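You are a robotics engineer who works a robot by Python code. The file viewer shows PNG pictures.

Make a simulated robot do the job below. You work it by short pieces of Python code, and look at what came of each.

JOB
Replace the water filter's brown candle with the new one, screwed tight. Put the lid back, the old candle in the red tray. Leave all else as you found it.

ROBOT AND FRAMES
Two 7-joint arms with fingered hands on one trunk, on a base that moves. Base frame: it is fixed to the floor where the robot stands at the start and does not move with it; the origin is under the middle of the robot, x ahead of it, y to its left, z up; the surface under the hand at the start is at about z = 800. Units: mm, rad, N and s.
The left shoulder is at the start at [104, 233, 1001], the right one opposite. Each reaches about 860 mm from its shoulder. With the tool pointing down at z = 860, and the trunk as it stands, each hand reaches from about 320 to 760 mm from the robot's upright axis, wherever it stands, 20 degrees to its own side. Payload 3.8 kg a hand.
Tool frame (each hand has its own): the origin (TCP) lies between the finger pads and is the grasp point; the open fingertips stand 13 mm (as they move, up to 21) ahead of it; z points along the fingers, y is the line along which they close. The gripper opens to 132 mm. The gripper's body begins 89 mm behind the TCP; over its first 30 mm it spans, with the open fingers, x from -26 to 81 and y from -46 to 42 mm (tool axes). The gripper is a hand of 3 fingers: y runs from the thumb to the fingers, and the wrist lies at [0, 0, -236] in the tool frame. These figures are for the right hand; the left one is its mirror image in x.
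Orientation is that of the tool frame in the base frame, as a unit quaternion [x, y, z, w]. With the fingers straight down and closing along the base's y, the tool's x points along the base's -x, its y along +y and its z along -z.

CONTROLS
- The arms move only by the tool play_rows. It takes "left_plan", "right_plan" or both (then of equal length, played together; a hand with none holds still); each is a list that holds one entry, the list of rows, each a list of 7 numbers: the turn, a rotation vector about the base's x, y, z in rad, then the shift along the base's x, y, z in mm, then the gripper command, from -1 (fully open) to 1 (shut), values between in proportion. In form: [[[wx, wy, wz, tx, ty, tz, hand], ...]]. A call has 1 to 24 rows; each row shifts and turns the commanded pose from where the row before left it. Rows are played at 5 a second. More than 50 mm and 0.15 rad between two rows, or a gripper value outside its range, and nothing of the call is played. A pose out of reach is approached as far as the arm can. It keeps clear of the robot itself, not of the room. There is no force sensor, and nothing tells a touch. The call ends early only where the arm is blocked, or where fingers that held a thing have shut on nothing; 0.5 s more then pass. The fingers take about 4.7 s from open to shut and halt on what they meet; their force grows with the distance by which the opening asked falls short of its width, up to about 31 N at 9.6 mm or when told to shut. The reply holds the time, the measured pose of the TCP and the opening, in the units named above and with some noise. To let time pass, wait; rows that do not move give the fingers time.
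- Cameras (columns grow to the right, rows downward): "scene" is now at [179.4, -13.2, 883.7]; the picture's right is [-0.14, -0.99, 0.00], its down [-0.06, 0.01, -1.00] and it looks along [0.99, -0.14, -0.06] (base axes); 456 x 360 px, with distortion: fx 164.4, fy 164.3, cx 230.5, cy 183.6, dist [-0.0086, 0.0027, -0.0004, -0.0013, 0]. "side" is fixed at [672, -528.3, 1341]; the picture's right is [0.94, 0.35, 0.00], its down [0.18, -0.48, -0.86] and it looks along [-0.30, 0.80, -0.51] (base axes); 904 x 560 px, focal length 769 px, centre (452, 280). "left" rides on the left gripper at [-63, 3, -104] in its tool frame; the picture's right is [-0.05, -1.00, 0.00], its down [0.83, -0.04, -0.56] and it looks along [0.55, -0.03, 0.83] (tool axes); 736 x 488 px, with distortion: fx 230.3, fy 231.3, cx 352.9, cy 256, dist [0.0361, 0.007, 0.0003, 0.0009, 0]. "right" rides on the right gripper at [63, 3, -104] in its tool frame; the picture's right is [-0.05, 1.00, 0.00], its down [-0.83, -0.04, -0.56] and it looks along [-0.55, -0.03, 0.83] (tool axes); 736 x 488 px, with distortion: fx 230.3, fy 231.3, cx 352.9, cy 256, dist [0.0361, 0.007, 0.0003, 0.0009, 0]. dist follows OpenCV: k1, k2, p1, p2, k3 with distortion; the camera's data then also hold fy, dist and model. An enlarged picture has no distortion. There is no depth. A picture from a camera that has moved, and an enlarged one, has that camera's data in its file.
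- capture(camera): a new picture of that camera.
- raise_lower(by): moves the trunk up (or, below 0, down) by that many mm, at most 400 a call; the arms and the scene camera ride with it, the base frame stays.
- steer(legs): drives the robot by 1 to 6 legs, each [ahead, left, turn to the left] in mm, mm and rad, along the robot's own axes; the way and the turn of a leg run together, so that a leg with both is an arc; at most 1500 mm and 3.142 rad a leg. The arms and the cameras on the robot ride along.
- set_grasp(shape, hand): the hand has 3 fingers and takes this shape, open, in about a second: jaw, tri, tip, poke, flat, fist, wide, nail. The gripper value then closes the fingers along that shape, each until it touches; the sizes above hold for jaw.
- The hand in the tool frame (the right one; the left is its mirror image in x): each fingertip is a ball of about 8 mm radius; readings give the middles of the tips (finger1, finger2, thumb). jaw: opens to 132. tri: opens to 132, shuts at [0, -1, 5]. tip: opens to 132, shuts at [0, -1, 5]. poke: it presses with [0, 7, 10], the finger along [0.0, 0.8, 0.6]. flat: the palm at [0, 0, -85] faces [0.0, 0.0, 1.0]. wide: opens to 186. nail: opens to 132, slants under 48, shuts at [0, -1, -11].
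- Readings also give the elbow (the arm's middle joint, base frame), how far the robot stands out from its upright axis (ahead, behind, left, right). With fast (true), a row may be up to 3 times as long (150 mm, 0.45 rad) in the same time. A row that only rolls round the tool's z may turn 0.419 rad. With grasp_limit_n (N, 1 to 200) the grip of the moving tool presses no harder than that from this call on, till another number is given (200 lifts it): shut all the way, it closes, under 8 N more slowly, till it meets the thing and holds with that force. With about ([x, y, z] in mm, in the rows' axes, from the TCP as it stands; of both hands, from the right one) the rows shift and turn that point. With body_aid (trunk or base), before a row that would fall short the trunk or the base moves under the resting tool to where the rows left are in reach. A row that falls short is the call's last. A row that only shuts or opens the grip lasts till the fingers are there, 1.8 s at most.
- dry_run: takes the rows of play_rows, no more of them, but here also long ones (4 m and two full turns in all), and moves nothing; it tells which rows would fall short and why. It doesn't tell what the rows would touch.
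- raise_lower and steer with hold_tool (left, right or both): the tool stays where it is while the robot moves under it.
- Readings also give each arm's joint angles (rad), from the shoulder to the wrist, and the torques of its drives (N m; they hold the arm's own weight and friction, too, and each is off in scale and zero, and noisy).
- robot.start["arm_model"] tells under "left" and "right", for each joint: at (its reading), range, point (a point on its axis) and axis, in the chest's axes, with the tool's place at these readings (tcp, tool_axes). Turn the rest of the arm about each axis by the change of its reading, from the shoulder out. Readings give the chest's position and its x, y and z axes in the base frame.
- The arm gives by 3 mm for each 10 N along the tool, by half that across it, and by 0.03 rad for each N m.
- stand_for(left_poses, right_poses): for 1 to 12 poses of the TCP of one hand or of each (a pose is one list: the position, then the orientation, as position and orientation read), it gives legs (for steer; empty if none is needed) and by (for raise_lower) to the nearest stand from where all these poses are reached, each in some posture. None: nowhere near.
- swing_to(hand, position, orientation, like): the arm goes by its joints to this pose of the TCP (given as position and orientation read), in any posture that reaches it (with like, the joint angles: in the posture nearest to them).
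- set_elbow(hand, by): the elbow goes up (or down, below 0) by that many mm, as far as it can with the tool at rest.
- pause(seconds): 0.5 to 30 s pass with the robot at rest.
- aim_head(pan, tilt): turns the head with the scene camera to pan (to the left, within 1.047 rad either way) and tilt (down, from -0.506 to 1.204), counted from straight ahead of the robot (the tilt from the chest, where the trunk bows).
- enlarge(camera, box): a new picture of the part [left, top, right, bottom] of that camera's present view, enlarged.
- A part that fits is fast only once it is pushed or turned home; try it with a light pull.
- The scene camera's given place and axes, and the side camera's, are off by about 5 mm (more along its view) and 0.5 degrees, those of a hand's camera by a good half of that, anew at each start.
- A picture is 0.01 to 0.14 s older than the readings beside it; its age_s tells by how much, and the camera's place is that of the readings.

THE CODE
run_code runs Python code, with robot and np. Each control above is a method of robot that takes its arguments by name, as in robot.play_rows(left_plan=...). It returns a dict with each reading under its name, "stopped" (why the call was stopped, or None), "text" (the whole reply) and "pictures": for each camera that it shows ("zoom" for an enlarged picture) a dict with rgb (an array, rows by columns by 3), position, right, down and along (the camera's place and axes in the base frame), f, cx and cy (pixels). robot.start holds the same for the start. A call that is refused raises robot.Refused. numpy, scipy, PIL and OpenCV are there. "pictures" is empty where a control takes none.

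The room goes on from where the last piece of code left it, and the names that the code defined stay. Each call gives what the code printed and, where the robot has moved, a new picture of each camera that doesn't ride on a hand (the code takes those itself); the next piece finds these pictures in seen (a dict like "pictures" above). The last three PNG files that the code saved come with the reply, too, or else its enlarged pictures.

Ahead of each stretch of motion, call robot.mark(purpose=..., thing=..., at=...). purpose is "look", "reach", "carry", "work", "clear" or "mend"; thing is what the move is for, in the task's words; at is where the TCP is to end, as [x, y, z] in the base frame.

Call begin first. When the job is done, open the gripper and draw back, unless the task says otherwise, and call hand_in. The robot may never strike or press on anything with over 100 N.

Request:
begin()

```text
The code runs in /workdir/runs/start0.
clock: 0.0
left_position: [402.0, 176.9, 1019.9]
left_orientation: [0.0, 1.0, 0.0, 0.0]
left_width: 131.9
left_shape: jaw
left_fingertips: [[-12.1, 74.1, 4.9], [12.0, 74.4, 4.6], [-0.3, -75.5, 4.7]]
left_joint angles: [2.346, 1.283, -0.922, 1.955, -0.991, 2.011, -0.173]
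left_joint torques: [11.4, 1.68, 5.09, -2.85, 0.07, 0.02, 0.03]
left_elbow: [333.9, 431.6, 1114.1]
right_position: [391.9, -198.8, 993.3]
right_orientation: [0.0, 1.0, 0.0, 0.0]
right_width: 132.0
right_shape: jaw
right_fingertips: [[12.0, 74.2, 5.1], [-12.3, 73.9, 4.6], [-0.3, -74.6, 4.5]]
right_joint angles: [2.204, 1.347, -0.806, 2.056, 2.136, -2.011, -0.169]
right_joint torques: [9.68, 2.83, 3.92, -1.84, -0.09, -0.25, -0.26]
right_elbow: [324.9, -455.1, 1087.8]
trunk travel left (down, up): [-290.0, 192.0]
robot x, y, heading: [1.4, -1.0, -0.005]
stands out: [489.0, 291.0, 503.0, 526.0]
chest position: [56.0, -0.3, 991.8]
chest axes: [[0.8375, 0.0, -0.5464], [0.0, 1.0, 0.0], [0.5464, 0.0, 0.8375]]
head pan, tilt: [-0.14, 0.061]
at 0 s; pictures: scene, side
```

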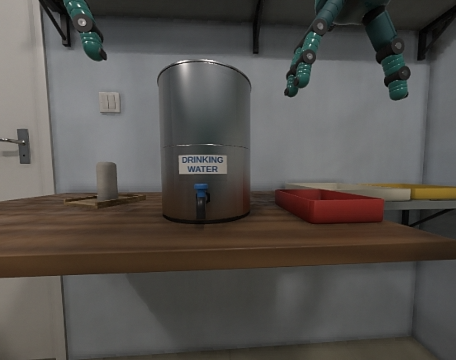

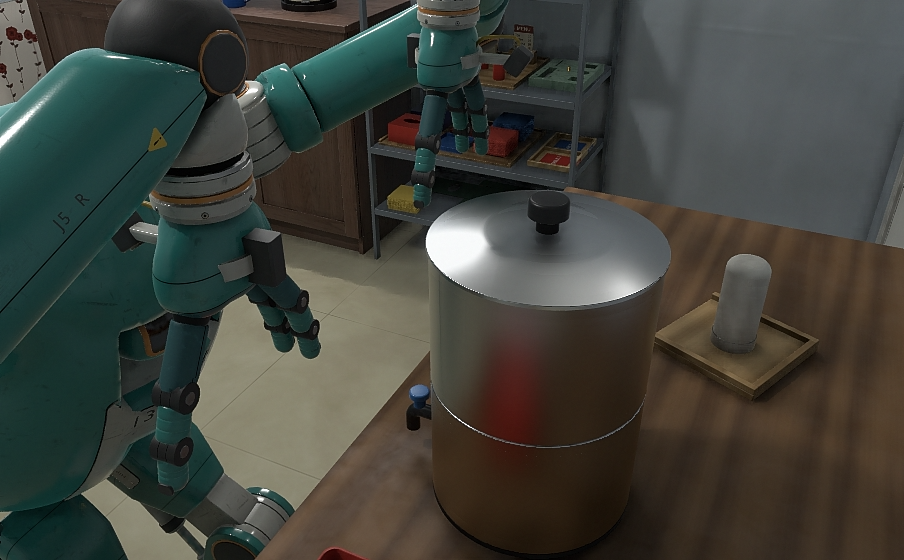

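```python
from PIL import Image
import json
print(robot.start.keys())
print(robot.start['arm_model'])
def save(p,name,s=1):
    im=Image.fromarray(p['rgb'])
    if s!=1: im=im.resize((int(im.width*s),int(im.height*s)),Image.LANCZOS)
    im.save(name)
P={}
for c in ['scene','side','left','right']:
    r=robot.capture(camera=c)
    P[c]=r['pictures'][c]
    print(c,{k:v for k,v in P[c].items() if k!='rgb'})
save(P['scene'],'scene.png',2.5);save(P['left'],'left.png',1.5);save(P['right'],'right.png',1.5)
```

```text
dict_keys(['stopped', 'text', 'clock', 'left_position', 'left_orientation', 'left_width', 'left_shape', 'left_fingertips', 'left_joint angles', 'left_joint torques', 'left_elbow', 'right_position', 'right_orientation', 'right_width', 'right_shape', 'right_fingertips', 'right_joint angles', 'right_joint torques', 'right_elbow', 'trunk travel left (down, up)', 'robot x, y, heading', 'stands out', 'chest position', 'chest axes', 'head pan, tilt', 'pictures', 'arm_model'])
{'left': {'at': [2.34537, 1.28282, -0.92118, 1.95477, -0.99187, 2.00992, -0.17314], 'range': [[-1.15192, 2.96706], [-0.40143, 2.56563], [-2.56563, 2.56563], [0.03491, 2.51327], [-2.86234, 2.86234], [-2.00713, 2.00713], [-3.00197, 3.00197]], 'point': [[20.0, 173.9, 0.0], [34.6, 232.7, 33.1], [72.9, 298.5, 92.8], [163.9, 431.6, 253.4], [165.6, 357.8, 320.3], [145.0, 177.4, 409.6], [175.1, 177.4, 363.6]], 'axis': [[0.0, -0.9553, -0.2955], [-0.6995, -0.2112, 0.6827], [-0.3964, -0.6802, -0.6166], [0.9167, -0.2564, -0.3066], [0.1017, 0.8916, -0.4414], [0.8251, 0.1723, 0.5381], [-0.5463, 0.0001, 0.8376]], 'slides': [False, False, False, False, False, False, False], 'tcp': [274.2, 177.3, 211.7], 'tool_axes': [[-0.8376, -0.0001, -0.5463], [0.0, 1.0, -0.0001], [0.5463, -0.0001, -0.8376]]}, 'right': {'at': [2.20365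, 1.34827, -0.80564, 2.05547, 2.13576, -2.0101, -0.17], 'range': [[-1.15192, 2.96706], [-0.40143, 2.56563], [-2.56563, 2.56563], [0.03491, 2.51327], [-2.86234, 2.86234], [-2.00713, 2.00713], [-3.00197, 3.00197]], 'point': [[20.0, -173.9, 0.0], [36.5, -233.3, 31.0], [75.4, -305.0, 83.1], [169.0, -453.8, 227.6], [170.9, -379.7, 294.3], [149.8, -199.2, 383.3], [179.9, -199.2, 337.2]], 'axis': [[0.0, -0.9553, 0.2955], [0.5914, -0.2383, -0.7704], [0.4024, -0.7406, 0.5381], [-0.9106, -0.2633, 0.3186], [-0.1041, 0.892, 0.4399], [0.8254, -0.1693, 0.5386], [0.5465, 0.0, -0.8375]], 'slides': [False, False, False, False, False, False, False], 'tcp': [279.0, -199.2, 185.4], 'tool_axes': [[-0.8375, 0.0001, -0.5465], [0.0001, 1.0, 0.0], [0.5465, 0.0, -0.8375]]}}
scene {'position': array([179.4, -13.2, 883.7]), 'right': array([-0.1384, -0.9904,  0.    ]), 'down': array([-0.0612,  0.0086, -0.9981]), 'along': array([ 0.9885, -0.1381, -0.0618]), 'f': 164.4, 'cx': 230.5, 'cy': 183.6, 'fy': 164.3, 'dist': array([-0.0086,  0.0027, -0.0004, -0.0013,  0.    ]), 'model': 'radial', 'age_s': 0.04}
side {'position': array([ 672. , -528.3, 1341. ]), 'right': array([0.9359, 0.3524, 0.    ]), 'down': array([ 0.1814, -0.4819, -0.8573]), 'along': array([-0.3021,  0.8023, -0.5149]), 'f': 769.3, 'cx': 452.0, 'cy': 280.0, 'age_s': 0.064}
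left {'position': array([ 465.7,  181.4, 1123.2]), 'right': array([ 5.150e-02, -9.986e-01,  7.000e-04]), 'down': array([-0.8314, -0.0426,  0.5541]), 'along': array([-0.5534, -0.0292, -0.8324]), 'f': 230.3, 'cx': 352.9, 'cy': 256.0, 'fy': 231.3, 'dist': array([0.0361, 0.007 , 0.0003, 0.0009, 0.    ]), 'model': 'radial', 'age_s': 0.018}
right {'position': array([ 329.4, -195.7, 1099.5]), 'right': array([ 5.270e-02,  9.986e-01, -8.000e-04]), 'down': array([ 0.8306, -0.0434,  0.5551]), 'along': array([ 0.5542, -0.0299, -0.8318]), 'f': 230.3, 'cx': 352.9, 'cy': 256.0, 'fy': 231.3, 'dist': array([0.0361, 0.007 , 0.0003, 0.0009, 0.    ]), 'model': 'radial', 'age_s': 0.048}
at 0 s; pictures: scene.png, left.png, right.png
```

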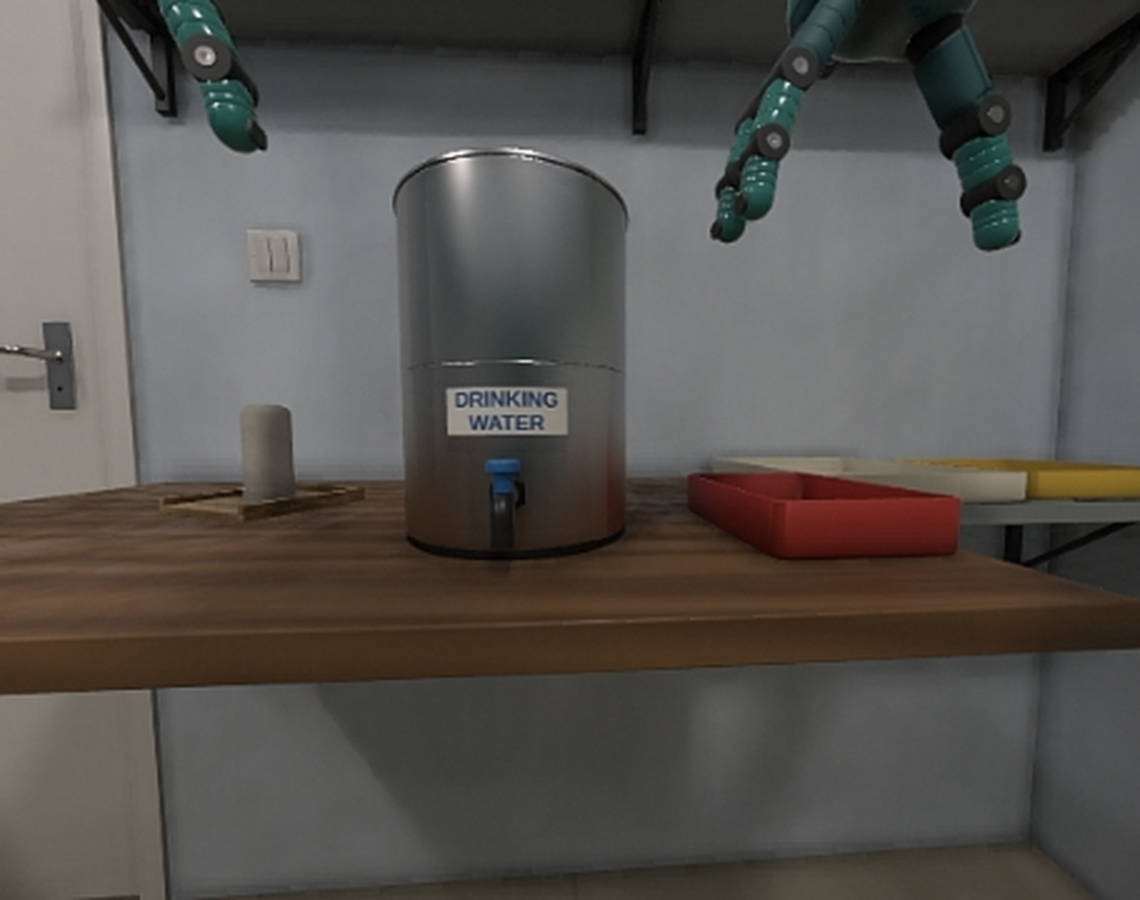

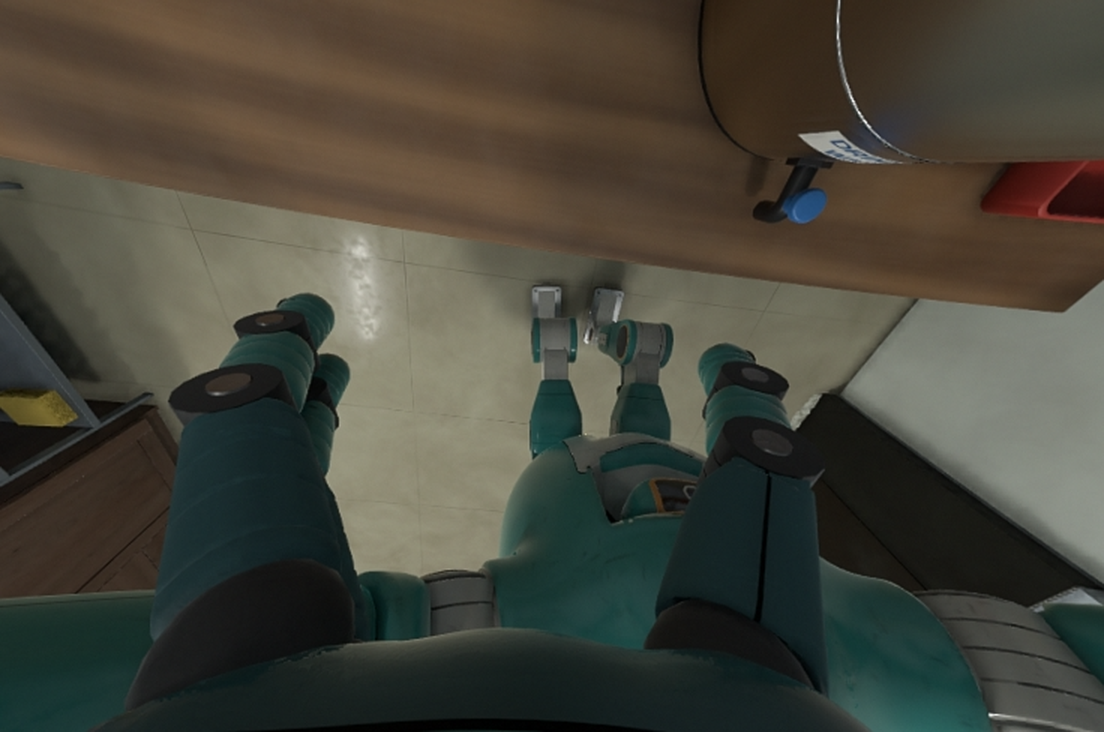

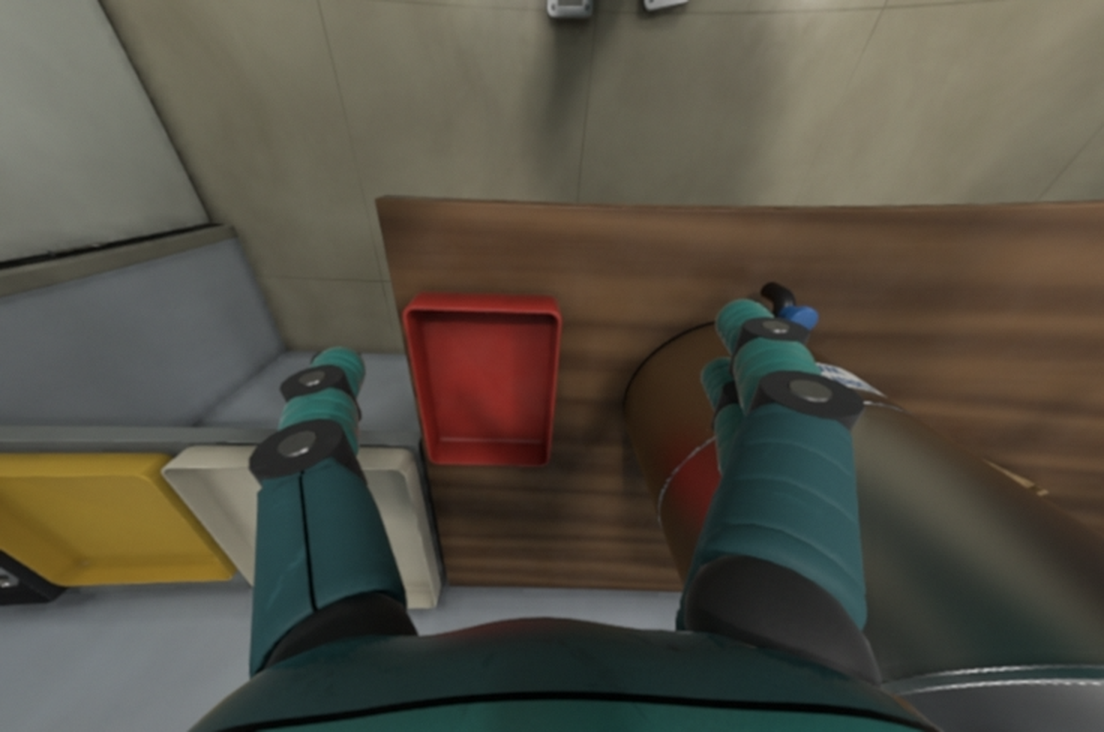

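```python
import cv2
from scipy.spatial.transform import Rotation as Rot
from scipy.optimize import least_squares
def ray(p,u,v):
    fy=p.get('fy',p['f'])
    if 'dist' in p and p['dist'] is not None:
        K=np.array([[p['f'],0,p['cx']],[0,fy,p['cy']],[0,0,1.]])
        x,y=cv2.undistortPoints(np.array([[[u,v]]],float),K,np.array(p['dist'],float))[0,0]
    else:
        x=(u-p['cx'])/p['f'];y=(v-p['cy'])/fy
    d=np.array(p['along'])+x*np.array(p['right'])+y*np.array(p['down'])
    return np.array(p['position'],float),d/np.linalg.norm(d)
def onz(p,u,v,z):
    o,d=ray(p,u,v);return o+d*(z-o[2])/d[2]
def proj(p,X):
    X=np.atleast_2d(np.array(X,float))-p['position']
    c=np.stack([X@p['right'],X@p['down'],X@p['along']],1)
    fy=p.get('fy',p['f'])
    K=np.array([[p['f'],0,p['cx']],[0,fy,p['cy']],[0,0,1.]])
    d=np.array(p['dist'],float) if p.get('dist') is not None else np.zeros(5)
    return cv2.projectPoints(c.reshape(-1,1,3),np.zeros(3),np.zeros(3),K,d)[0].reshape(-1,2)
def tri(rays):
    A=np.zeros((3,3));b=np.zeros(3)
    for o,d in rays:
        M=np.eye(3)-np.outer(d,d);A+=M;b+=M@o
    X=np.linalg.solve(A,b)
    return X,[round(float(np.linalg.norm(np.cross(X-o,d))),1) for o,d in rays]
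def zoom(cam,box,name):
    p=robot.enlarge(camera=cam,box=box)['pictures']['zoom'];save(p,name);print(name,p['rgb'].shape,p['f'],p['cx'],p['cy']);return p
Z1=zoom('side',[410,160,690,340],'z1.png')
Z2=zoom('side',[640,230,840,410],'z2.png')
Z3=zoom('scene',[55,145,155,220],'z3.png')
```

```text
z1.png (560, 904, 3) 2393.4 147.1 373.3
z2.png (560, 904, 3) 2393.4 -444.0 155.6
z3.png (360, 456, 3) 746.7 799.0 184.5
at 0 s; pictures: z1.png, z2.png, z3.png
```

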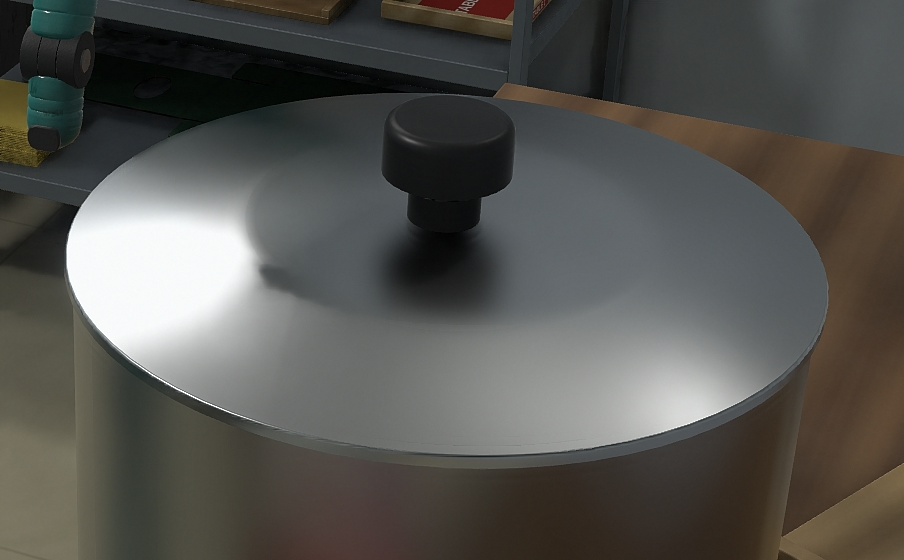

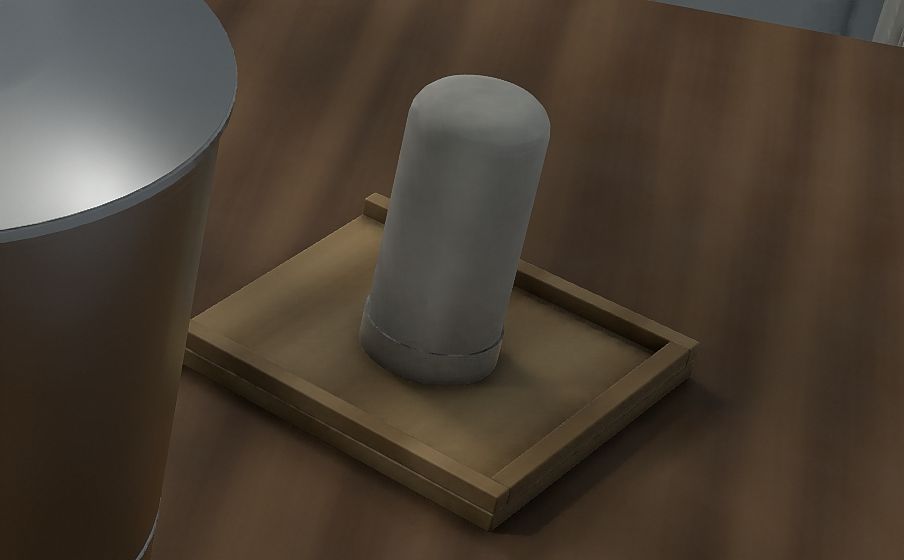

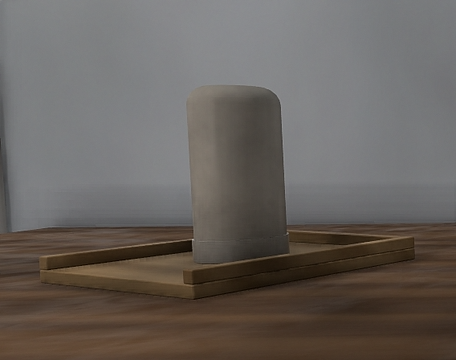

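```python
Z4=zoom('scene',[145,45,265,135],'z4.png')
Z5=zoom('scene',[145,135,265,230],'z5.png')
Z6=zoom('side',[390,370,680,560],'z6.png')
print('candle top',tri([ray(Z2,480,105),ray(Z3,233,87)]))
print('candle base',tri([ray(Z2,435,322),ray(Z3,240,238)]))
print('board near corner',tri([ray(Z2,694,375),ray(Z3,414,259)]))
print('tap',tri([ray(P['side'],419,391),ray(P['scene'],201,185),ray(P['left'],807/1.5,205/1.5),ray(P['right'],802/1.5,317/1.5)]))
```

```text
z4.png (360, 456, 3) 622.0 324.0 535.3
z5.png (360, 456, 3) 620.7 324.1 183.8
z6.png (560, 904, 3) 2267.4 207.4 -265.3
candle top (array([719.0824868 , 285.60997401, 916.14986623]), [1.3, 1.3])
candle base (array([721.47159669, 288.26506403, 817.85607369]), [0.7, 0.7])
board near corner (array([807.90308506, 228.83492438, 815.39930328]), [33.9, 33.9])
tap (array([440.62641251,  -2.52361132, 865.55373252]), [5.9, 0.5, 2.5, 5.5])
at 0 s; pictures: z4.png, z5.png, z6.png
```

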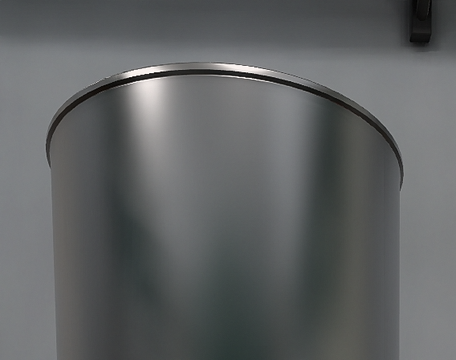

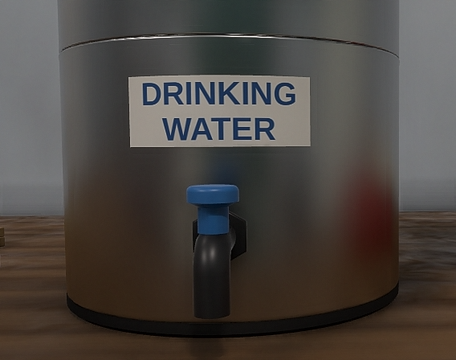

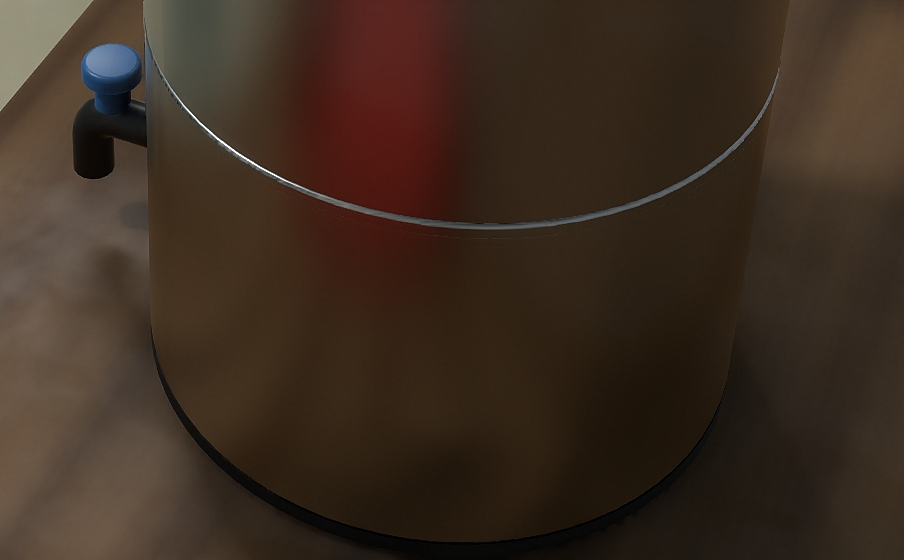

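```python
def circ(c,r,z,n=360):
    t=np.linspace(0,2*np.pi,n);return np.stack([c[0]+r*np.cos(t),c[1]+r*np.sin(t),np.full(n,z)],1)
def cres(p,pts,c,r,z):
    uv=proj(p,circ(c,r,z,2000))
    return [np.min(np.linalg.norm(uv-np.array(q),axis=1))/p['f']*500 for q in pts]
lidZ1=[(66,255),(828,290),(480,456),(370,93),(200,122),(100,334),(250,420),(700,418),(800,352),(700,152),(600,116)]
lidZ4=[(46,148),(213,63),(403,172),(100,82),(330,91),(380,122)]
f=lambda x: cres(Z1,lidZ1,x[:2],x[2],x[3])+cres(Z4,lidZ4,x[:2],x[2],x[3])
s=least_squares(f,[570,-10,105,1080]);print('lid',s.x,np.round(s.fun,1))
seam6=[(200,126),(300,188),(400,218),(500,227),(600,213),(700,172),(760,118)]
seam5=[(60,50),(130,37),(215,34),(310,38),(397,54)]
seamL=[(838/1.5,20/1.5),(847/1.5,92/1.5),(880/1.5,138/1.5)]
f=lambda x: cres(Z6,seam6,x[:2],x[2],x[3])+cres(Z5,seam5,x[:2],x[2],x[3])+cres(P['left'],seamL,x[:2],x[2],x[3])
s=least_squares(f,[570,-10,100,930]);print('seam',s.x,np.round(s.fun,1))
b6=[(180,420),(260,497),(350,538),(600,534),(680,475)]
b5=[(70,309),(130,330),(230,336),(330,325),(396,296)]
bL=[(699/1.5,40/1.5),(708/1.5,110/1.5),(735/1.5,145/1.5)]
bR=[(624/1.5,400/1.5),(645/1.5,357/1.5),(690/1.5,327/1.5)]
f=lambda x: cres(Z6,b6,x[:2],x[2],x[3])+cres(Z5,b5,x[:2],x[2],x[3])+cres(P['left'],bL,x[:2],x[2],x[3])+cres(P['right'],bR,x[:2],x[2],x[3])
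s=least_squares(f,[570,-10,100,800]);print('bottom',s.x,np.round(s.fun,1))
for nm,uv in [('tray',(411,294)),('tray',(561,297)),('tray',(548,466)),('tray',(427,465))]:
    print(nm,onz(P['right'],uv[0]/1.5,uv[1]/1.5,838))
for uv in [(377,197),(700,207),(1100,202),(447,585),(680,590)]:
    print('table',onz(P['right'],uv[0]/1.5,uv[1]/1.5,800))
for uv in [(0,157),(500,245),(1065,311)]:
    print('tableL',onz(P['left'],uv[0]/1.5,uv[1]/1.5,800))
for uv in [(568,187),(900,247)]:
    print('tableS',onz(P['side'],*uv,800))
for uv in [(492,530),(692,377),(183,364)]:
    print('board',onz(Z2,*uv,800))
print('board',onz(Z2,375,194,818))
```

```text
lid [ 552.14954552  -12.11988823   96.72345447 1064.36353702] [5.7 0.5 1.1 2.9 3.5 2.3 0.1 0.7 0.2 2.2 2.3 1.9 1.7 0.8 0.4 0.6 1.7]
seam [556.93811551 -10.42441636  93.74695758 933.95474184] [0.2 0.6 0.7 0.8 1.7 2.4 2.5 0.9 1.9 1.4 0.4 6.4 1.  2.2 3.4]
bottom [555.03428714 -13.16168432  90.20239639 796.39175007] [3.  5.4 6.2 3.7 2.2 7.6 1.1 1.2 1.4 6.8 2.5 0.5 2.2 2.6 1.4 1.6]
tray [ 415.79975619 -291.99732143  838.        ]
tray [ 424.02491096 -176.26493599  838.        ]
tray [ 610.26028916 -190.62661657  838.        ]
tray [ 601.68755205 -320.21267996  838.        ]
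table [ 353.66238821 -312.82658712  800.        ]
table [373.66259065 -67.49111147 800.        ]
table [396.39829045 202.68560682 800.        ]
table [ 920.51295729 -364.21009632  800.        ]
table [951.84879244  22.11220458 800.        ]
tableL [427.94896621 563.83861337 800.        ]
tableL [396.17863143 203.57886417 800.        ]
tableL [ 354.65160193 -309.21649676  800.        ]
tableS [431.39077535 673.63096278 800.        ]
tableS [938.05905321 635.10106849 800.        ]
board [748.92609524 192.52303614 800.        ]
board [816.66740524 313.86321983 800.        ]
board [634.25979517 254.14413005 800.        ]
board [692.84164635 377.06770751 818.        ]
at 0 s; pictures: none, as the robot has not moved
```

```python
def onaxis(p,u,v,c):
    o,d=ray(p,u,v);t=((np.array(c)-o[:2])@d[:2])/(d[:2]@d[:2]);return o+t*d
for uv in [(449,121),(447,176),(444,220)]:
    print(onaxis(Z1,*uv,(555,-11)))
f=lambda x: cres(Z1,lidZ1,x[:2],x[2],1064)
s=least_squares(f,[560,-10,100]);print('lid side only',s.x,np.round(s.fun,1))
f=lambda x: cres(Z4,lidZ4,x[:2],x[2],1064)
s=least_squares(f,[560,-10,100]);print('lid scene only',s.x,np.round(s.fun,1))
AM=robot.start['arm_model']
def fk(hand,q,st,full=False):
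    m=AM[hand];R=np.eye(3);t=np.zeros(3);pts=[]
    for i in range(7):
        a=np.array(m['axis'][i]);a/=np.linalg.norm(a);p=np.array(m['point'][i])
        pts.append(R@p+t)
        Ri=Rot.from_rotvec(a*(q[i]-m['at'][i])).as_matrix()
        t=R@(p-Ri@p)+t;R=R@Ri
    C=np.array(st['chest axes']).T;c=np.array(st['chest position'])
    pos=C@(R@np.array(m['tcp'])+t)+c;Rt=C@R@np.array(m['tool_axes']).T
    if full: return pos,Rt,[C@p+c for p in pts]
    return pos,Rt
S=robot.start
print(fk('left',S['left_joint angles'],S,True))
def down(yaw): return Rot.from_euler('z',yaw)*Rot.from_quat([0,1,0,0])
def pose(p,R): return [float(x) for x in p]+[float(x) for x in R.as_quat()]
for z in [1030,1100,1140,1180]:
    r=robot.stand_for(left_poses=[pose([555,-11,z],down(0))],right_poses=[pose([555,-11,z],down(0))]);print(z,r['text'])
r=robot.stand_for(left_poses=[pose([555,-11,1030],down(0)),pose([555,-11,1180],down(0)),pose([720,287,895],down(0)),pose([510,230,840],down(0))],right_poses=[pose([555,-11,1030],down(0)),pose([555,-11,1180],down(0)),pose([510,-245,890],down(0))]);print(r['text'])
```

```text
[ 554.90885701  -11.02063109 1096.33472432]
[ 555.36051312  -10.91872519 1081.64533878]
[ 555.39697185  -10.91053525 1069.59103464]
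lid side only [555.8772688  -15.65263449  92.60275985] [0.6 0.2 0.6 0.1 0.3 0.2 0.5 0.2 0.6 0.1 0.2]
lid scene only [551.52595687 -12.03177308  97.39014485] [0.4 0.7 0.3 0.8 0.4 0.7]
(array([ 401.0596426 ,  177.28817322, 1019.25915276]), array([[-9.99987874e-01,  8.86175056e-05, -9.58870118e-04],
       [ 4.19163449e-05,  9.99999034e-01,  1.37470878e-03],
       [ 9.58918645e-04,  1.39082392e-03, -9.99986930e-01]]), [array([ 72.75 , 173.6  , 980.872]), array([ 103.06062109,  232.39728272, 1000.6280724 ]), array([ 167.7373    ,  298.20237882, 1029.73187533]), array([ 331.65983602,  431.31066226, 1114.57978221]), array([ 369.63643853,  357.48388824, 1169.6446765 ]), array([ 401.18112417,  177.03966852, 1255.59515316]), array([ 401.21037204,  177.1207135 , 1200.6235304 ])])
1030 legs: [[75.0, 0.0, 0.0]]
by: 100.0
1100 legs: [[150.0, 0.0, 0.0]]
by: 100.0
1140 legs: [[150.0, 0.0, 0.0]]
by: 100.0
1180 legs: [[225.0, 0.0, 0.0]]
by: 100.0
legs: [[150.0, 0.0, 0.0]]
by: 100.0
at 0 s; pictures: scene, side
```

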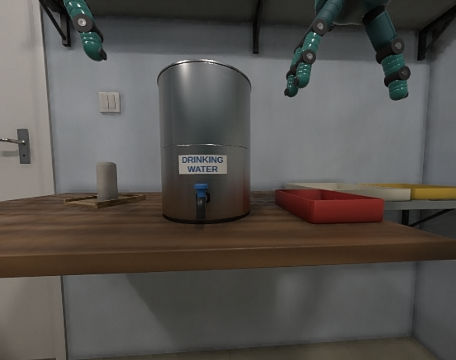

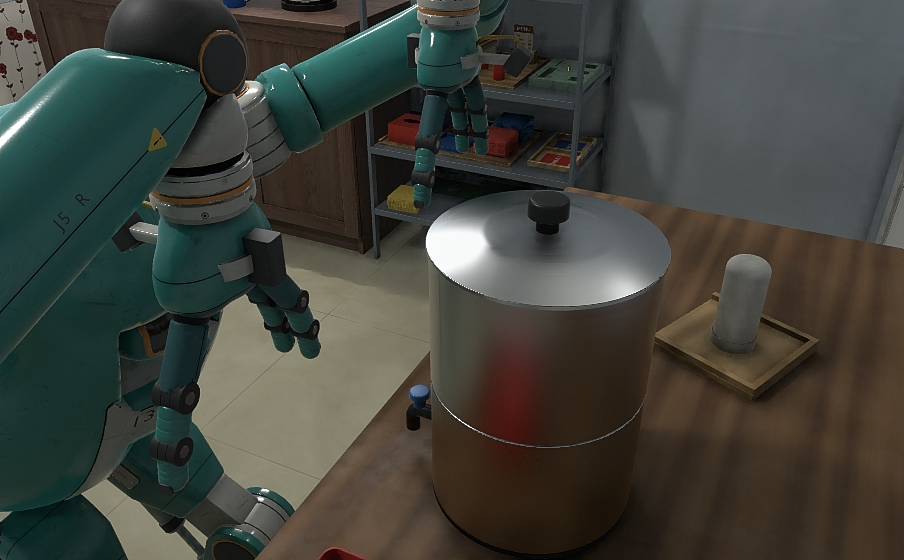

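```python
robot.mark(purpose="reach",thing="lid",at=[555,-13,1088])
S=robot.raise_lower(by=180)
print(S['text'])
```

```text
clock: 2.8
left_position: [403.9, 177.8, 1197.3]
left_orientation: [0.0, 1.0, 0.0, 0.0]
left_width: 131.9
left_shape: jaw
left_fingertips: [[-12.1, 74.1, 4.9], [12.0, 74.4, 4.6], [-0.3, -75.5, 4.7]]
left_joint angles: [1.876, 1.107, -0.915, 1.752, -1.154, 2.009, -0.36]
left_joint torques: [13.86, 3.62, 5.43, -1.92, 0.15, 0.01, 0.0]
left_elbow: [283.6, 416.6, 1297.1]
right_position: [393.7, -198.5, 1173.5]
right_orientation: [-0.001, 1.0, 0.0, -0.001]
right_width: 132.0
right_shape: jaw
right_fingertips: [[12.0, 74.2, 5.1], [-12.3, 73.9, 4.6], [-0.3, -74.6, 4.5]]
right_joint angles: [1.756, 1.166, -0.829, 1.854, 1.969, -2.007, -0.354]
right_joint torques: [12.11, 4.57, 4.63, -0.71, -0.08, -0.36, -0.24]
right_elbow: [273.9, -436.7, 1272.3]
trunk travel left (down, up): [-470.0, 12.0]
robot x, y, heading: [1.6, -1.0, -0.005]
stands out: [491.0, 280.0, 488.0, 511.0]
chest position: [-5.0, 0.2, 1174.5]
chest axes: [[0.9831, 0.0, -0.1828], [0.0, 1.0, -0.0001], [0.1828, 0.0001, 0.9831]]
head pan, tilt: [-0.14, 0.061]
at 3 s; pictures: scene, side
```

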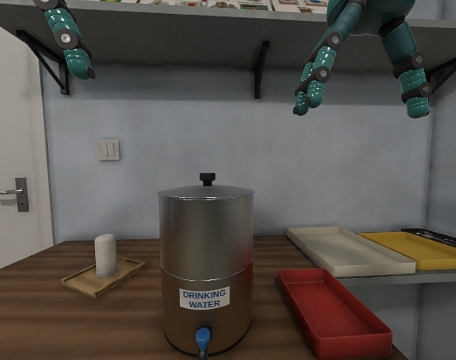

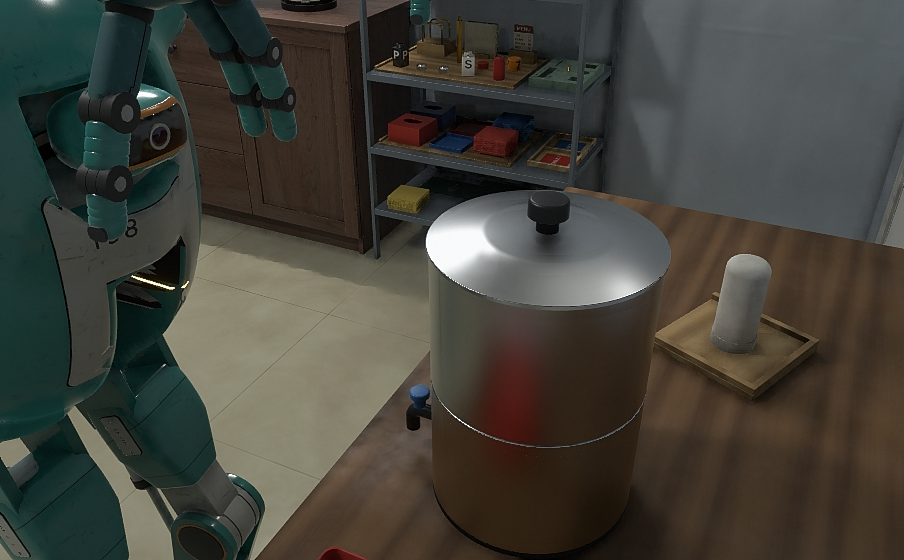

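```python
P2={c:robot.capture(camera=c)['pictures'][c] for c in ['scene','left','right']}
print({k:v for k,v in P2['scene'].items() if k!='rgb'})
Z7=zoom('scene',[150,150,265,240],'z7.png')
save(P2['left'],'left.png',1.5);save(P2['right'],'right.png',1.5)
print('bracket bottom',tri([ray(P['scene'],256,53),ray(P2['scene'],257,98)]))
print('bracket L bottom',tri([ray(P['scene'],66,46),ray(P2['scene'],65,94)]))
```

```text
{'position': array([ 203. ,  -13.1, 1093.3]), 'right': array([-1.384e-01, -9.904e-01,  2.000e-04]), 'down': array([-0.0623,  0.0085, -0.998 ]), 'along': array([ 0.9884, -0.1381, -0.0629]), 'f': 164.4, 'cx': 230.5, 'cy': 183.6, 'fy': 164.3, 'dist': array([-0.0086,  0.0027, -0.0004, -0.0013,  0.    ]), 'model': 'radial', 'age_s': 0.038}
z7.png (360, 456, 3) 650.6 318.9 134.3
bracket bottom (array([ 931.80805334, -234.86577857, 1427.8304207 ]), [0.6, 0.6])
bracket L bottom (array([1003.07474665,  577.56163401, 1425.85681527]), [1.0, 1.0])
at 3 s; pictures: z7.png, left.png, right.png
```

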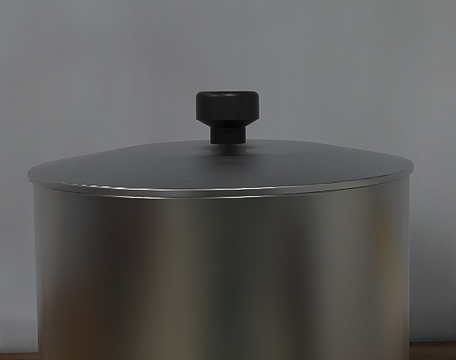

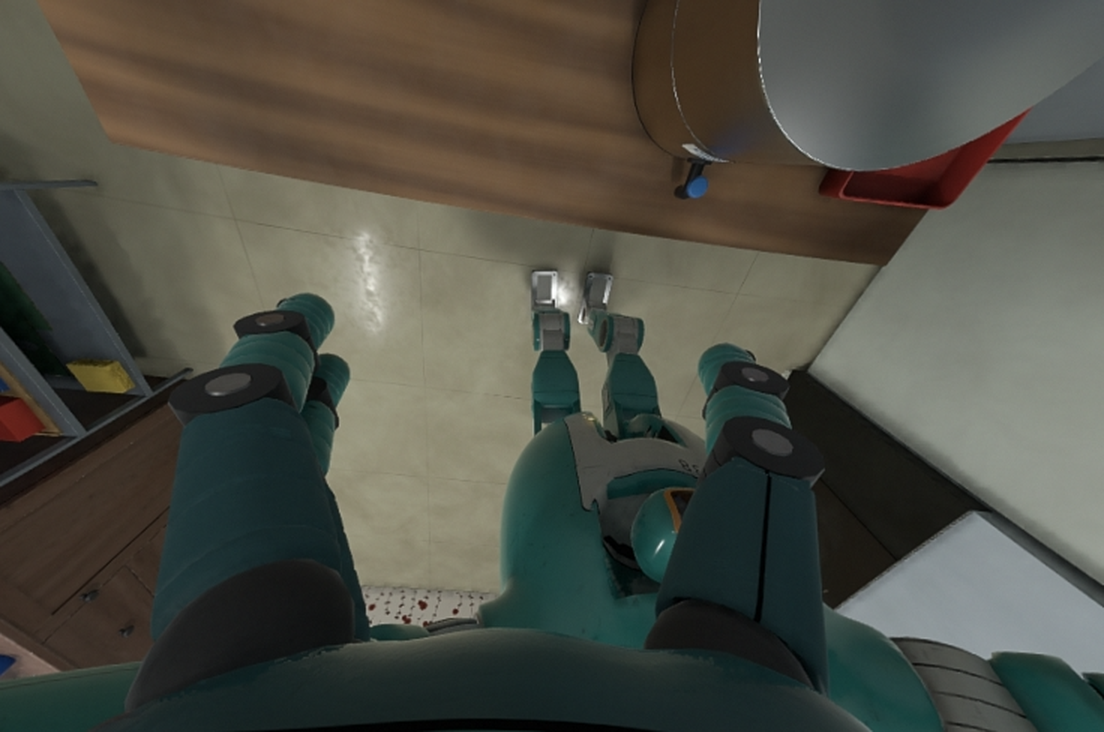

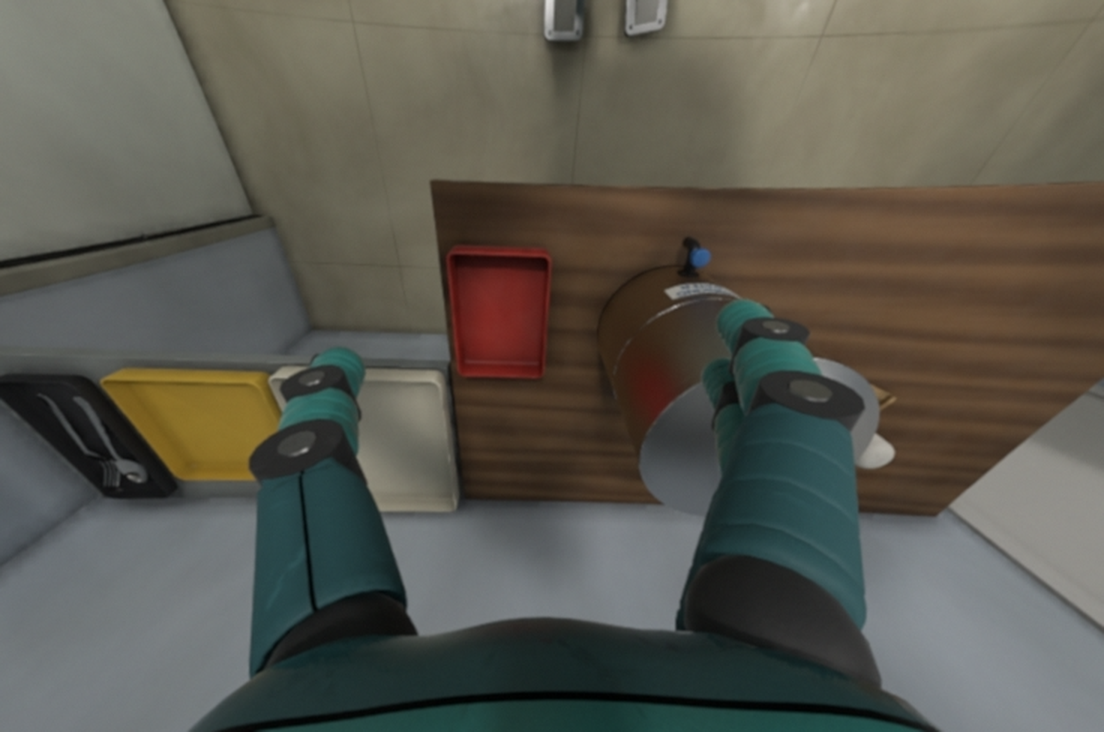

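```python
o,d=ray(P2['scene'],257,68);t=(932-o[0])/d[0];zs=(o+t*d)[2];print('shelf z',zs)
for uv in [(110,12),(200,15),(300,20)]: print(onz(P2['scene'],*uv,zs))
print('knob top',tri([ray(Z1,449,121),ray(Z7,227.5,92)]))
print('knob base',tri([ray(Z1,444,220),ray(Z7,228,141)]))
def ik(hand,pos,R,st,q0,dx=0):
    rg=np.array(AM[hand]['range'])
    Rm=R.as_matrix()
    def f(q):
        p,Rt=fk(hand,q,st);p=p+[dx,0,0]
        return np.r_[(p-pos),200*Rot.from_matrix(Rt@Rm.T).as_rotvec(),0.5*(q-q0)]
    q0=np.clip(q0,rg[:,0]+1e-3,rg[:,1]-1e-3)
    s=least_squares(f,q0,bounds=(rg[:,0],rg[:,1]))
    return s.x,np.linalg.norm(s.fun[:6])
np.set_printoptions(precision=2,suppress=True,linewidth=160)
for dx in [0,60,90,120]:
    print('dx',dx)
    for h,p in [('left',[555,-13,1030]),('left',[555,-13,1180]),('left',[595,-50,1180]),('left',[720,287,895]),('left',[700,250,1100]),('left',[510,230,840]),('right',[595,30,1180]),('right',[510,-245,880])]:
        q,e=ik(h,np.array(p),down(0),S,np.array(S[h+'_joint angles']),dx);print(h,p,q,round(e,1))
```

```text
shelf z 1556.4883778581175
[ 747.39734022  260.1181166  1556.48837786]
[ 720.1239079     4.33975874 1556.48837786]
[ 693.14114619 -294.65659606 1556.48837786]
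knob top (array([ 555.05955029,  -12.30255472, 1095.31254762]), [1.5, 1.5])
knob base (array([ 555.49346719,  -12.34302908, 1068.84778614]), [1.3, 1.3])
dx 0
left [555, -13, 1030] [ 1.85  0.4  -1.22  0.95 -1.52  1.69 -0.62] 0.0
left [555, -13, 1180] [ 2.14  0.3  -1.19  0.52 -1.44  1.91 -0.84] 0.0
left [595, -50, 1180] [ 2.22  0.13 -1.51  0.19 -1.18  1.78 -1.01] 26.8
left [720, 287, 895] [ 1.63  0.49 -1.49  0.19 -1.37  1.3  -1.54] 41.0
left [700, 250, 1100] [ 1.94  0.53 -1.49  0.19 -1.37  1.64 -1.5 ] 35.5
left [510, 230, 840] [ 1.32  0.98 -1.24  1.55 -1.7   1.39 -0.73] 0.0
right [595, 30, 1180] [ 2.21  0.15 -1.47  0.19  1.92 -1.81 -1.03] 21.1
right [510, -245, 880] [ 1.31  1.03 -1.13  1.58  1.45 -1.5  -0.75] 0.0
dx 60
left [555, -13, 1030] [ 1.8   0.51 -1.18  1.33 -1.5   1.7  -0.37] 0.0
left [555, -13, 1180] [ 2.06  0.49 -1.1   1.06 -1.37  1.92 -0.48] 0.0
left [595, -50, 1180] [ 2.16  0.24 -1.17  0.53 -1.43  1.91 -0.76] 0.0
left [720, 287, 895] [ 1.62  0.5  -1.37  0.19 -1.48  1.46 -1.55] 2.2
left [700, 250, 1100] [ 1.9   0.64 -1.26  0.42 -1.54  1.8  -1.37] 0.0
left [510, 230, 840] [ 1.25  1.1  -1.22  1.82 -1.74  1.39 -0.57] 0.0
right [595, 30, 1180] [ 2.11  0.32 -1.11  0.68  1.67 -1.93 -0.71] 0.0
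right [510, -245, 880] [ 1.24  1.15 -1.1   1.86  1.44 -1.49 -0.6 ] 0.0
dx 90
left [555, -13, 1030] [ 1.79  0.55 -1.16  1.47 -1.49  1.71 -0.27] 0.0
left [555, -13, 1180] [ 2.05  0.54 -1.08  1.23 -1.33  1.92 -0.36] 0.0
left [595, -50, 1180] [ 2.12  0.35 -1.13  0.85 -1.39  1.91 -0.56] 0.0
left [720, 287, 895] [ 1.52  0.76 -1.25  0.77 -1.59  1.48 -1.25] 0.0
left [700, 250, 1100] [ 1.83  0.83 -1.19  0.84 -1.52  1.82 -1.14] 0.0
left [510, 230, 840] [ 1.22  1.14 -1.22  1.95 -1.77  1.38 -0.5 ] 0.0
right [595, 30, 1180] [ 2.07  0.41 -1.07  0.94  1.71 -1.94 -0.53] 0.0
right [510, -245, 880] [ 1.2   1.2  -1.09  1.98  1.43 -1.48 -0.54] 0.0
dx 120
left [555, -13, 1030] [ 1.77  0.58 -1.15  1.6  -1.48  1.71 -0.16] 0.0
left [555, -13, 1180] [ 2.04  0.58 -1.06  1.37 -1.28  1.91 -0.24] 0.0
left [595, -50, 1180] [ 2.09  0.42 -1.1   1.05 -1.35  1.91 -0.41] 0.0
left [720, 287, 895] [ 1.47  0.89 -1.23  1.05 -1.6   1.48 -1.11] 0.0
left [700, 250, 1100] [ 1.78  0.94 -1.14  1.09 -1.5   1.84 -1.01] 0.0
left [510, 230, 840] [ 1.19  1.19 -1.22  2.06 -1.79  1.38 -0.42] 0.0
right [595, 30, 1180] [ 2.05  0.47 -1.04  1.12  1.76 -1.94 -0.39] 0.0
right [510, -245, 880] [ 1.17  1.25 -1.08  2.1   1.42 -1.47 -0.47] 0.0
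at 3 s; pictures: none, as the robot has not moved
```

```python
robot.mark(purpose="reach",thing="lid",at=[555,-12,1090])
S=robot.steer(legs=[[100,0,0]])
G={'left':-1.,'right':-1.}
def g_of(w): return float(np.clip(1-w/66.,-1,1))
def show(S,hands=('left','right')):
    print('t',S['clock'],'stopped',S['stopped'])
    for h in hands:
        R=Rot.from_quat(S[h+'_orientation']);e=(R*down(0).inv()).as_euler('zyx')
        print(h,S[h+'_position'],'yaw/tilt',np.round(e,3).tolist(),'w',S[h+'_width'],'tips',S[h+'_fingertips'],'\n   q',S[h+'_joint angles'],'tau',S[h+'_joint torques'],'elb',S[h+'_elbow'])
def cur(h): return np.array(S[h+'_position'],float),Rot.from_quat(S[h+'_orientation'])
def seg(p0,R0,p1,R1,g,step=35,astep=0.13,n=None):
    dp=np.array(p1,float)-p0;rv=(R1*R0.inv()).as_rotvec()
    if n is None: n=int(max(1,np.ceil(np.linalg.norm(dp)/step),np.ceil(np.linalg.norm(rv)/astep)))
    return [[*map(float,rv/n),*map(float,dp/n),float(g)] for _ in range(n)]
def path(h,wps):
    p,R=cur(h);rows=[]
    for w in wps:
        p1=np.array(w[0],float);R1=w[1] if w[1] is not None else R
        rows+=seg(p,R,p1,R1,w[2],*w[3:]);p,R=p1,R1
    return rows
def play(left=None,right=None,**kw):
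    global S
    n=max(len(left or []),len(right or []))
    pl={}
    for h,r in (('left',left),('right',right)):
        if r: pl[h]=r+[[0,0,0,0,0,0,r[-1][6]]]*(n-len(r));G[h]=r[-1][6]
    for i in range(0,n,24):
        S=robot.play_rows(**{h+'_plan':[r[i:i+24]] for h,r in pl.items()},**kw)
        if S['stopped']: print('STOPPED',S['text']);break
    show(S,tuple(pl))
    return S
def cap(c,name=None,s=1.5):
    p=robot.capture(camera=c)['pictures'][c]
    if name: save(p,name,s)
    return p
show(S);print(S['robot x, y, heading'])
if not S['stopped']:
    play(left=path('left',[([555,-12,1145],down(0),g_of(70),28)]))
    L1=cap('left','left.png')
```

```text
t 4.6 stopped None
left [499.8, 176.8, 1200.2] yaw/tilt [-0.002, 0.0, -0.0] w 131.9 tips [[-12.1, 74.1, 4.9], [12.0, 74.4, 4.6], [-0.3, -75.5, 4.7]] 
   q [1.88, 1.105, -0.915, 1.749, -1.15, 2.012, -0.36] tau [13.08, 3.39, 5.37, -1.62, -0.09, -0.04, -0.01] elb [384.4, 412.1, 1298.8]
right [488.5, -198.3, 1174.6] yaw/tilt [0.0, -0.004, -0.0] w 132.0 tips [[12.0, 74.2, 5.1], [-12.3, 73.9, 4.6], [-0.3, -74.6, 4.5]] 
   q [1.758, 1.164, -0.829, 1.855, 1.967, -2.007, -0.354] tau [11.32, 4.53, 4.49, -1.17, -0.15, -0.19, -0.3] elb [373.7, -438.2, 1276.5]
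[98.6, 0.1, -0.002]
t 6.6 stopped None
left [555.4, -15.2, 1144.8] yaw/tilt [-0.0, 0.002, 0.002] w 70.3 tips [[-13.0, 43.7, 4.5], [12.4, 43.0, 4.9], [-0.5, -45.5, 3.9]] 
   q [2.1, 0.609, -1.293, 1.342, -1.194, 1.733, -0.342] tau [15.51, 5.44, 5.24, -1.91, -0.06, -0.05, -0.04] elb [433.8, 253.0, 1322.9]
at 7 s; pictures: scene, side, left.png
```

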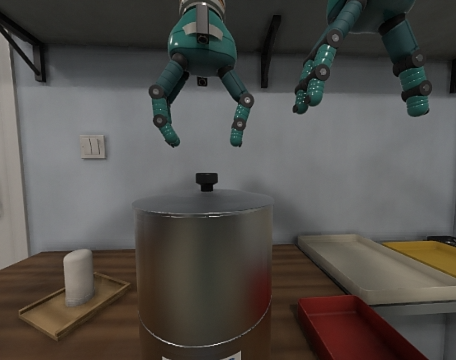

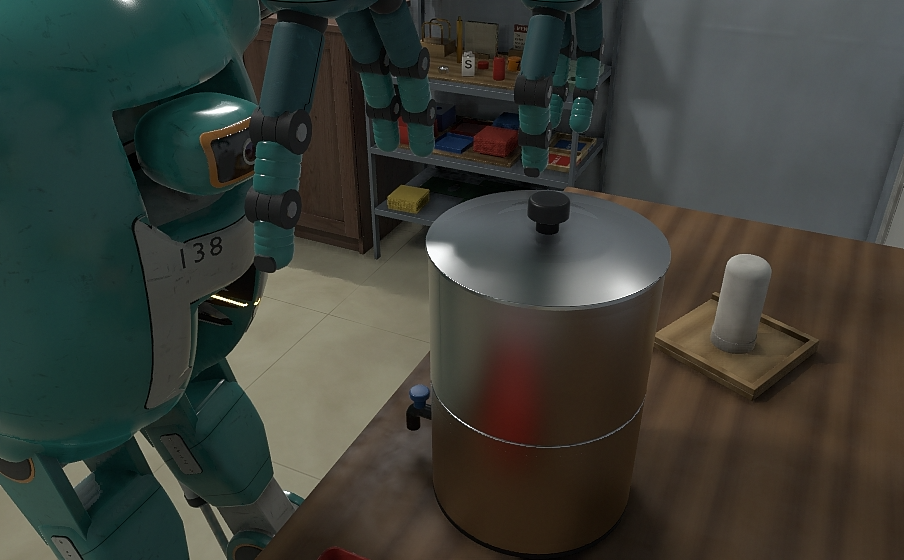

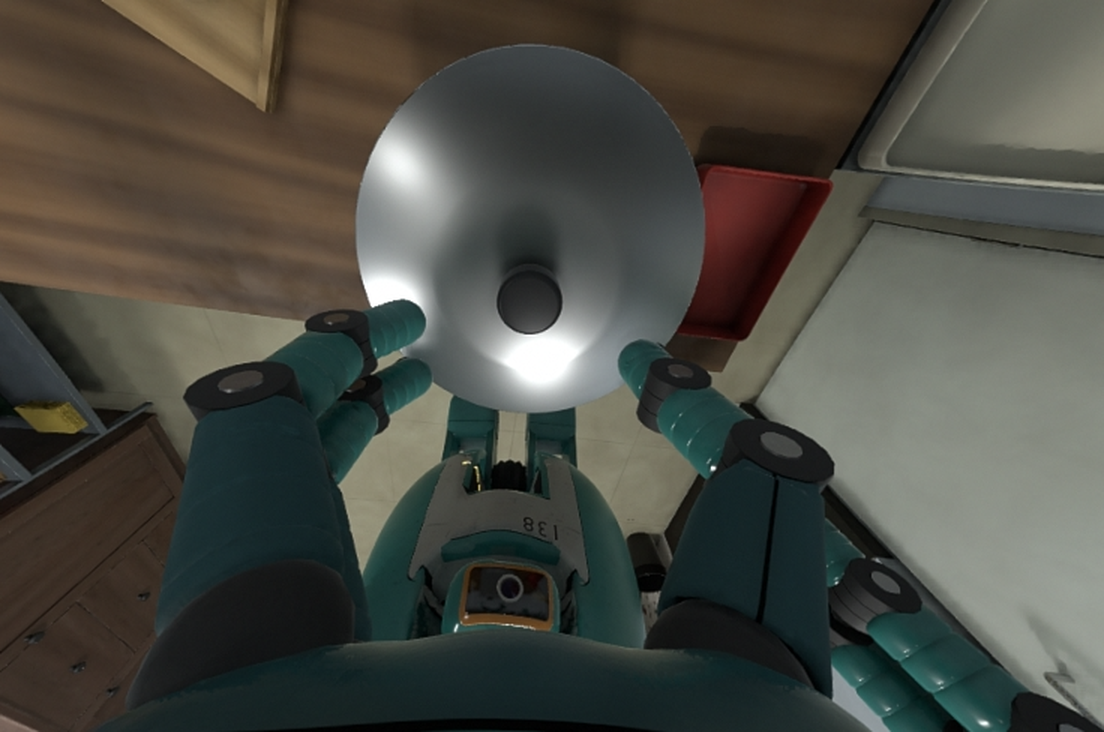

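```python
print(onz(L1,529.5/1.5,302/1.5,1095))
lidL1=[(u/1.5,v/1.5) for u,v in [(357,225),(530,44),(705,228),(530,413),(410,98),(650,95),(670,340)]]
f=lambda x: cres(L1,lidL1,x[:2],x[2],x[3])
s=least_squares(f,[556,-10,97,1058]);print('lid L1',s.x,np.round(s.fun,1))
f=lambda x: cres(L1,lidL1,x[:2],x[2],x[3])+cres(Z1,lidZ1,x[:2],x[2],x[3])
s=least_squares(f,[556,-10,97,1058]);print('lid L1+side',s.x,np.round(s.fun,1))
Z8=zoom('scene',[135,105,280,220],'z8.png')
print(S['text'])
```

```text
[ 561.6   -13.33 1095.  ]
lid L1 [271.55 -30.52 532.01 143.5 ] [0.4 1.7 0.7 0.8 0.9 0.9 0.5]
lid L1+side [ 559.56  -13.79   90.67 1061.48] [2.  2.7 1.4 1.5 1.  0.4 1.2 4.6 1.1 0.2 2.5 3.7 3.2 1.1 1.9 2.7 1.1 1.7]
z8.png (360, 456, 3) 512.4 299.4 245.7
clock: 6.6
left_position: [555.4, -15.2, 1144.8]
left_orientation: [0.0, 1.0, 0.001, -0.001]
left_width: 70.3
left_shape: jaw
left_fingertips: [[-13.0, 43.7, 4.5], [12.4, 43.0, 4.9], [-0.5, -45.5, 3.9]]
left_joint angles: [2.1, 0.609, -1.293, 1.342, -1.194, 1.733, -0.342]
left_joint torques: [15.51, 5.44, 5.24, -1.91, -0.06, -0.05, -0.04]
left_elbow: [433.8, 253.0, 1322.9]
right_position: [489.3, -200.2, 1174.2]
right_orientation: [0.0, 1.0, 0.0, 0.001]
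right_width: 132.0
right_shape: jaw
right_fingertips: [[12.0, 74.2, 5.1], [-12.3, 73.9, 4.6], [-0.3, -74.6, 4.5]]
right_joint angles: [1.761, 1.166, -0.827, 1.855, 1.969, -2.009, -0.353]
right_joint torques: [11.48, 4.68, 4.66, -1.08, -0.07, -0.2, -0.3]
right_elbow: [370.5, -437.4, 1272.6]
left joints allow a turn about the tool's z of: [2.618, -4.014]
trunk travel left (down, up): [-469.0, 12.0]
robot x, y, heading: [98.9, 0.1, -0.002]
stands out: [544.0, 280.0, 319.0, 511.0]
chest position: [92.2, 0.6, 1173.0]
chest axes: [[0.9831, -0.0017, -0.183], [0.0017, 1.0, 0.0001], [0.183, -0.0004, 0.9831]]
head pan, tilt: [-0.14, 0.061]
at 7 s; pictures: z8.png
```

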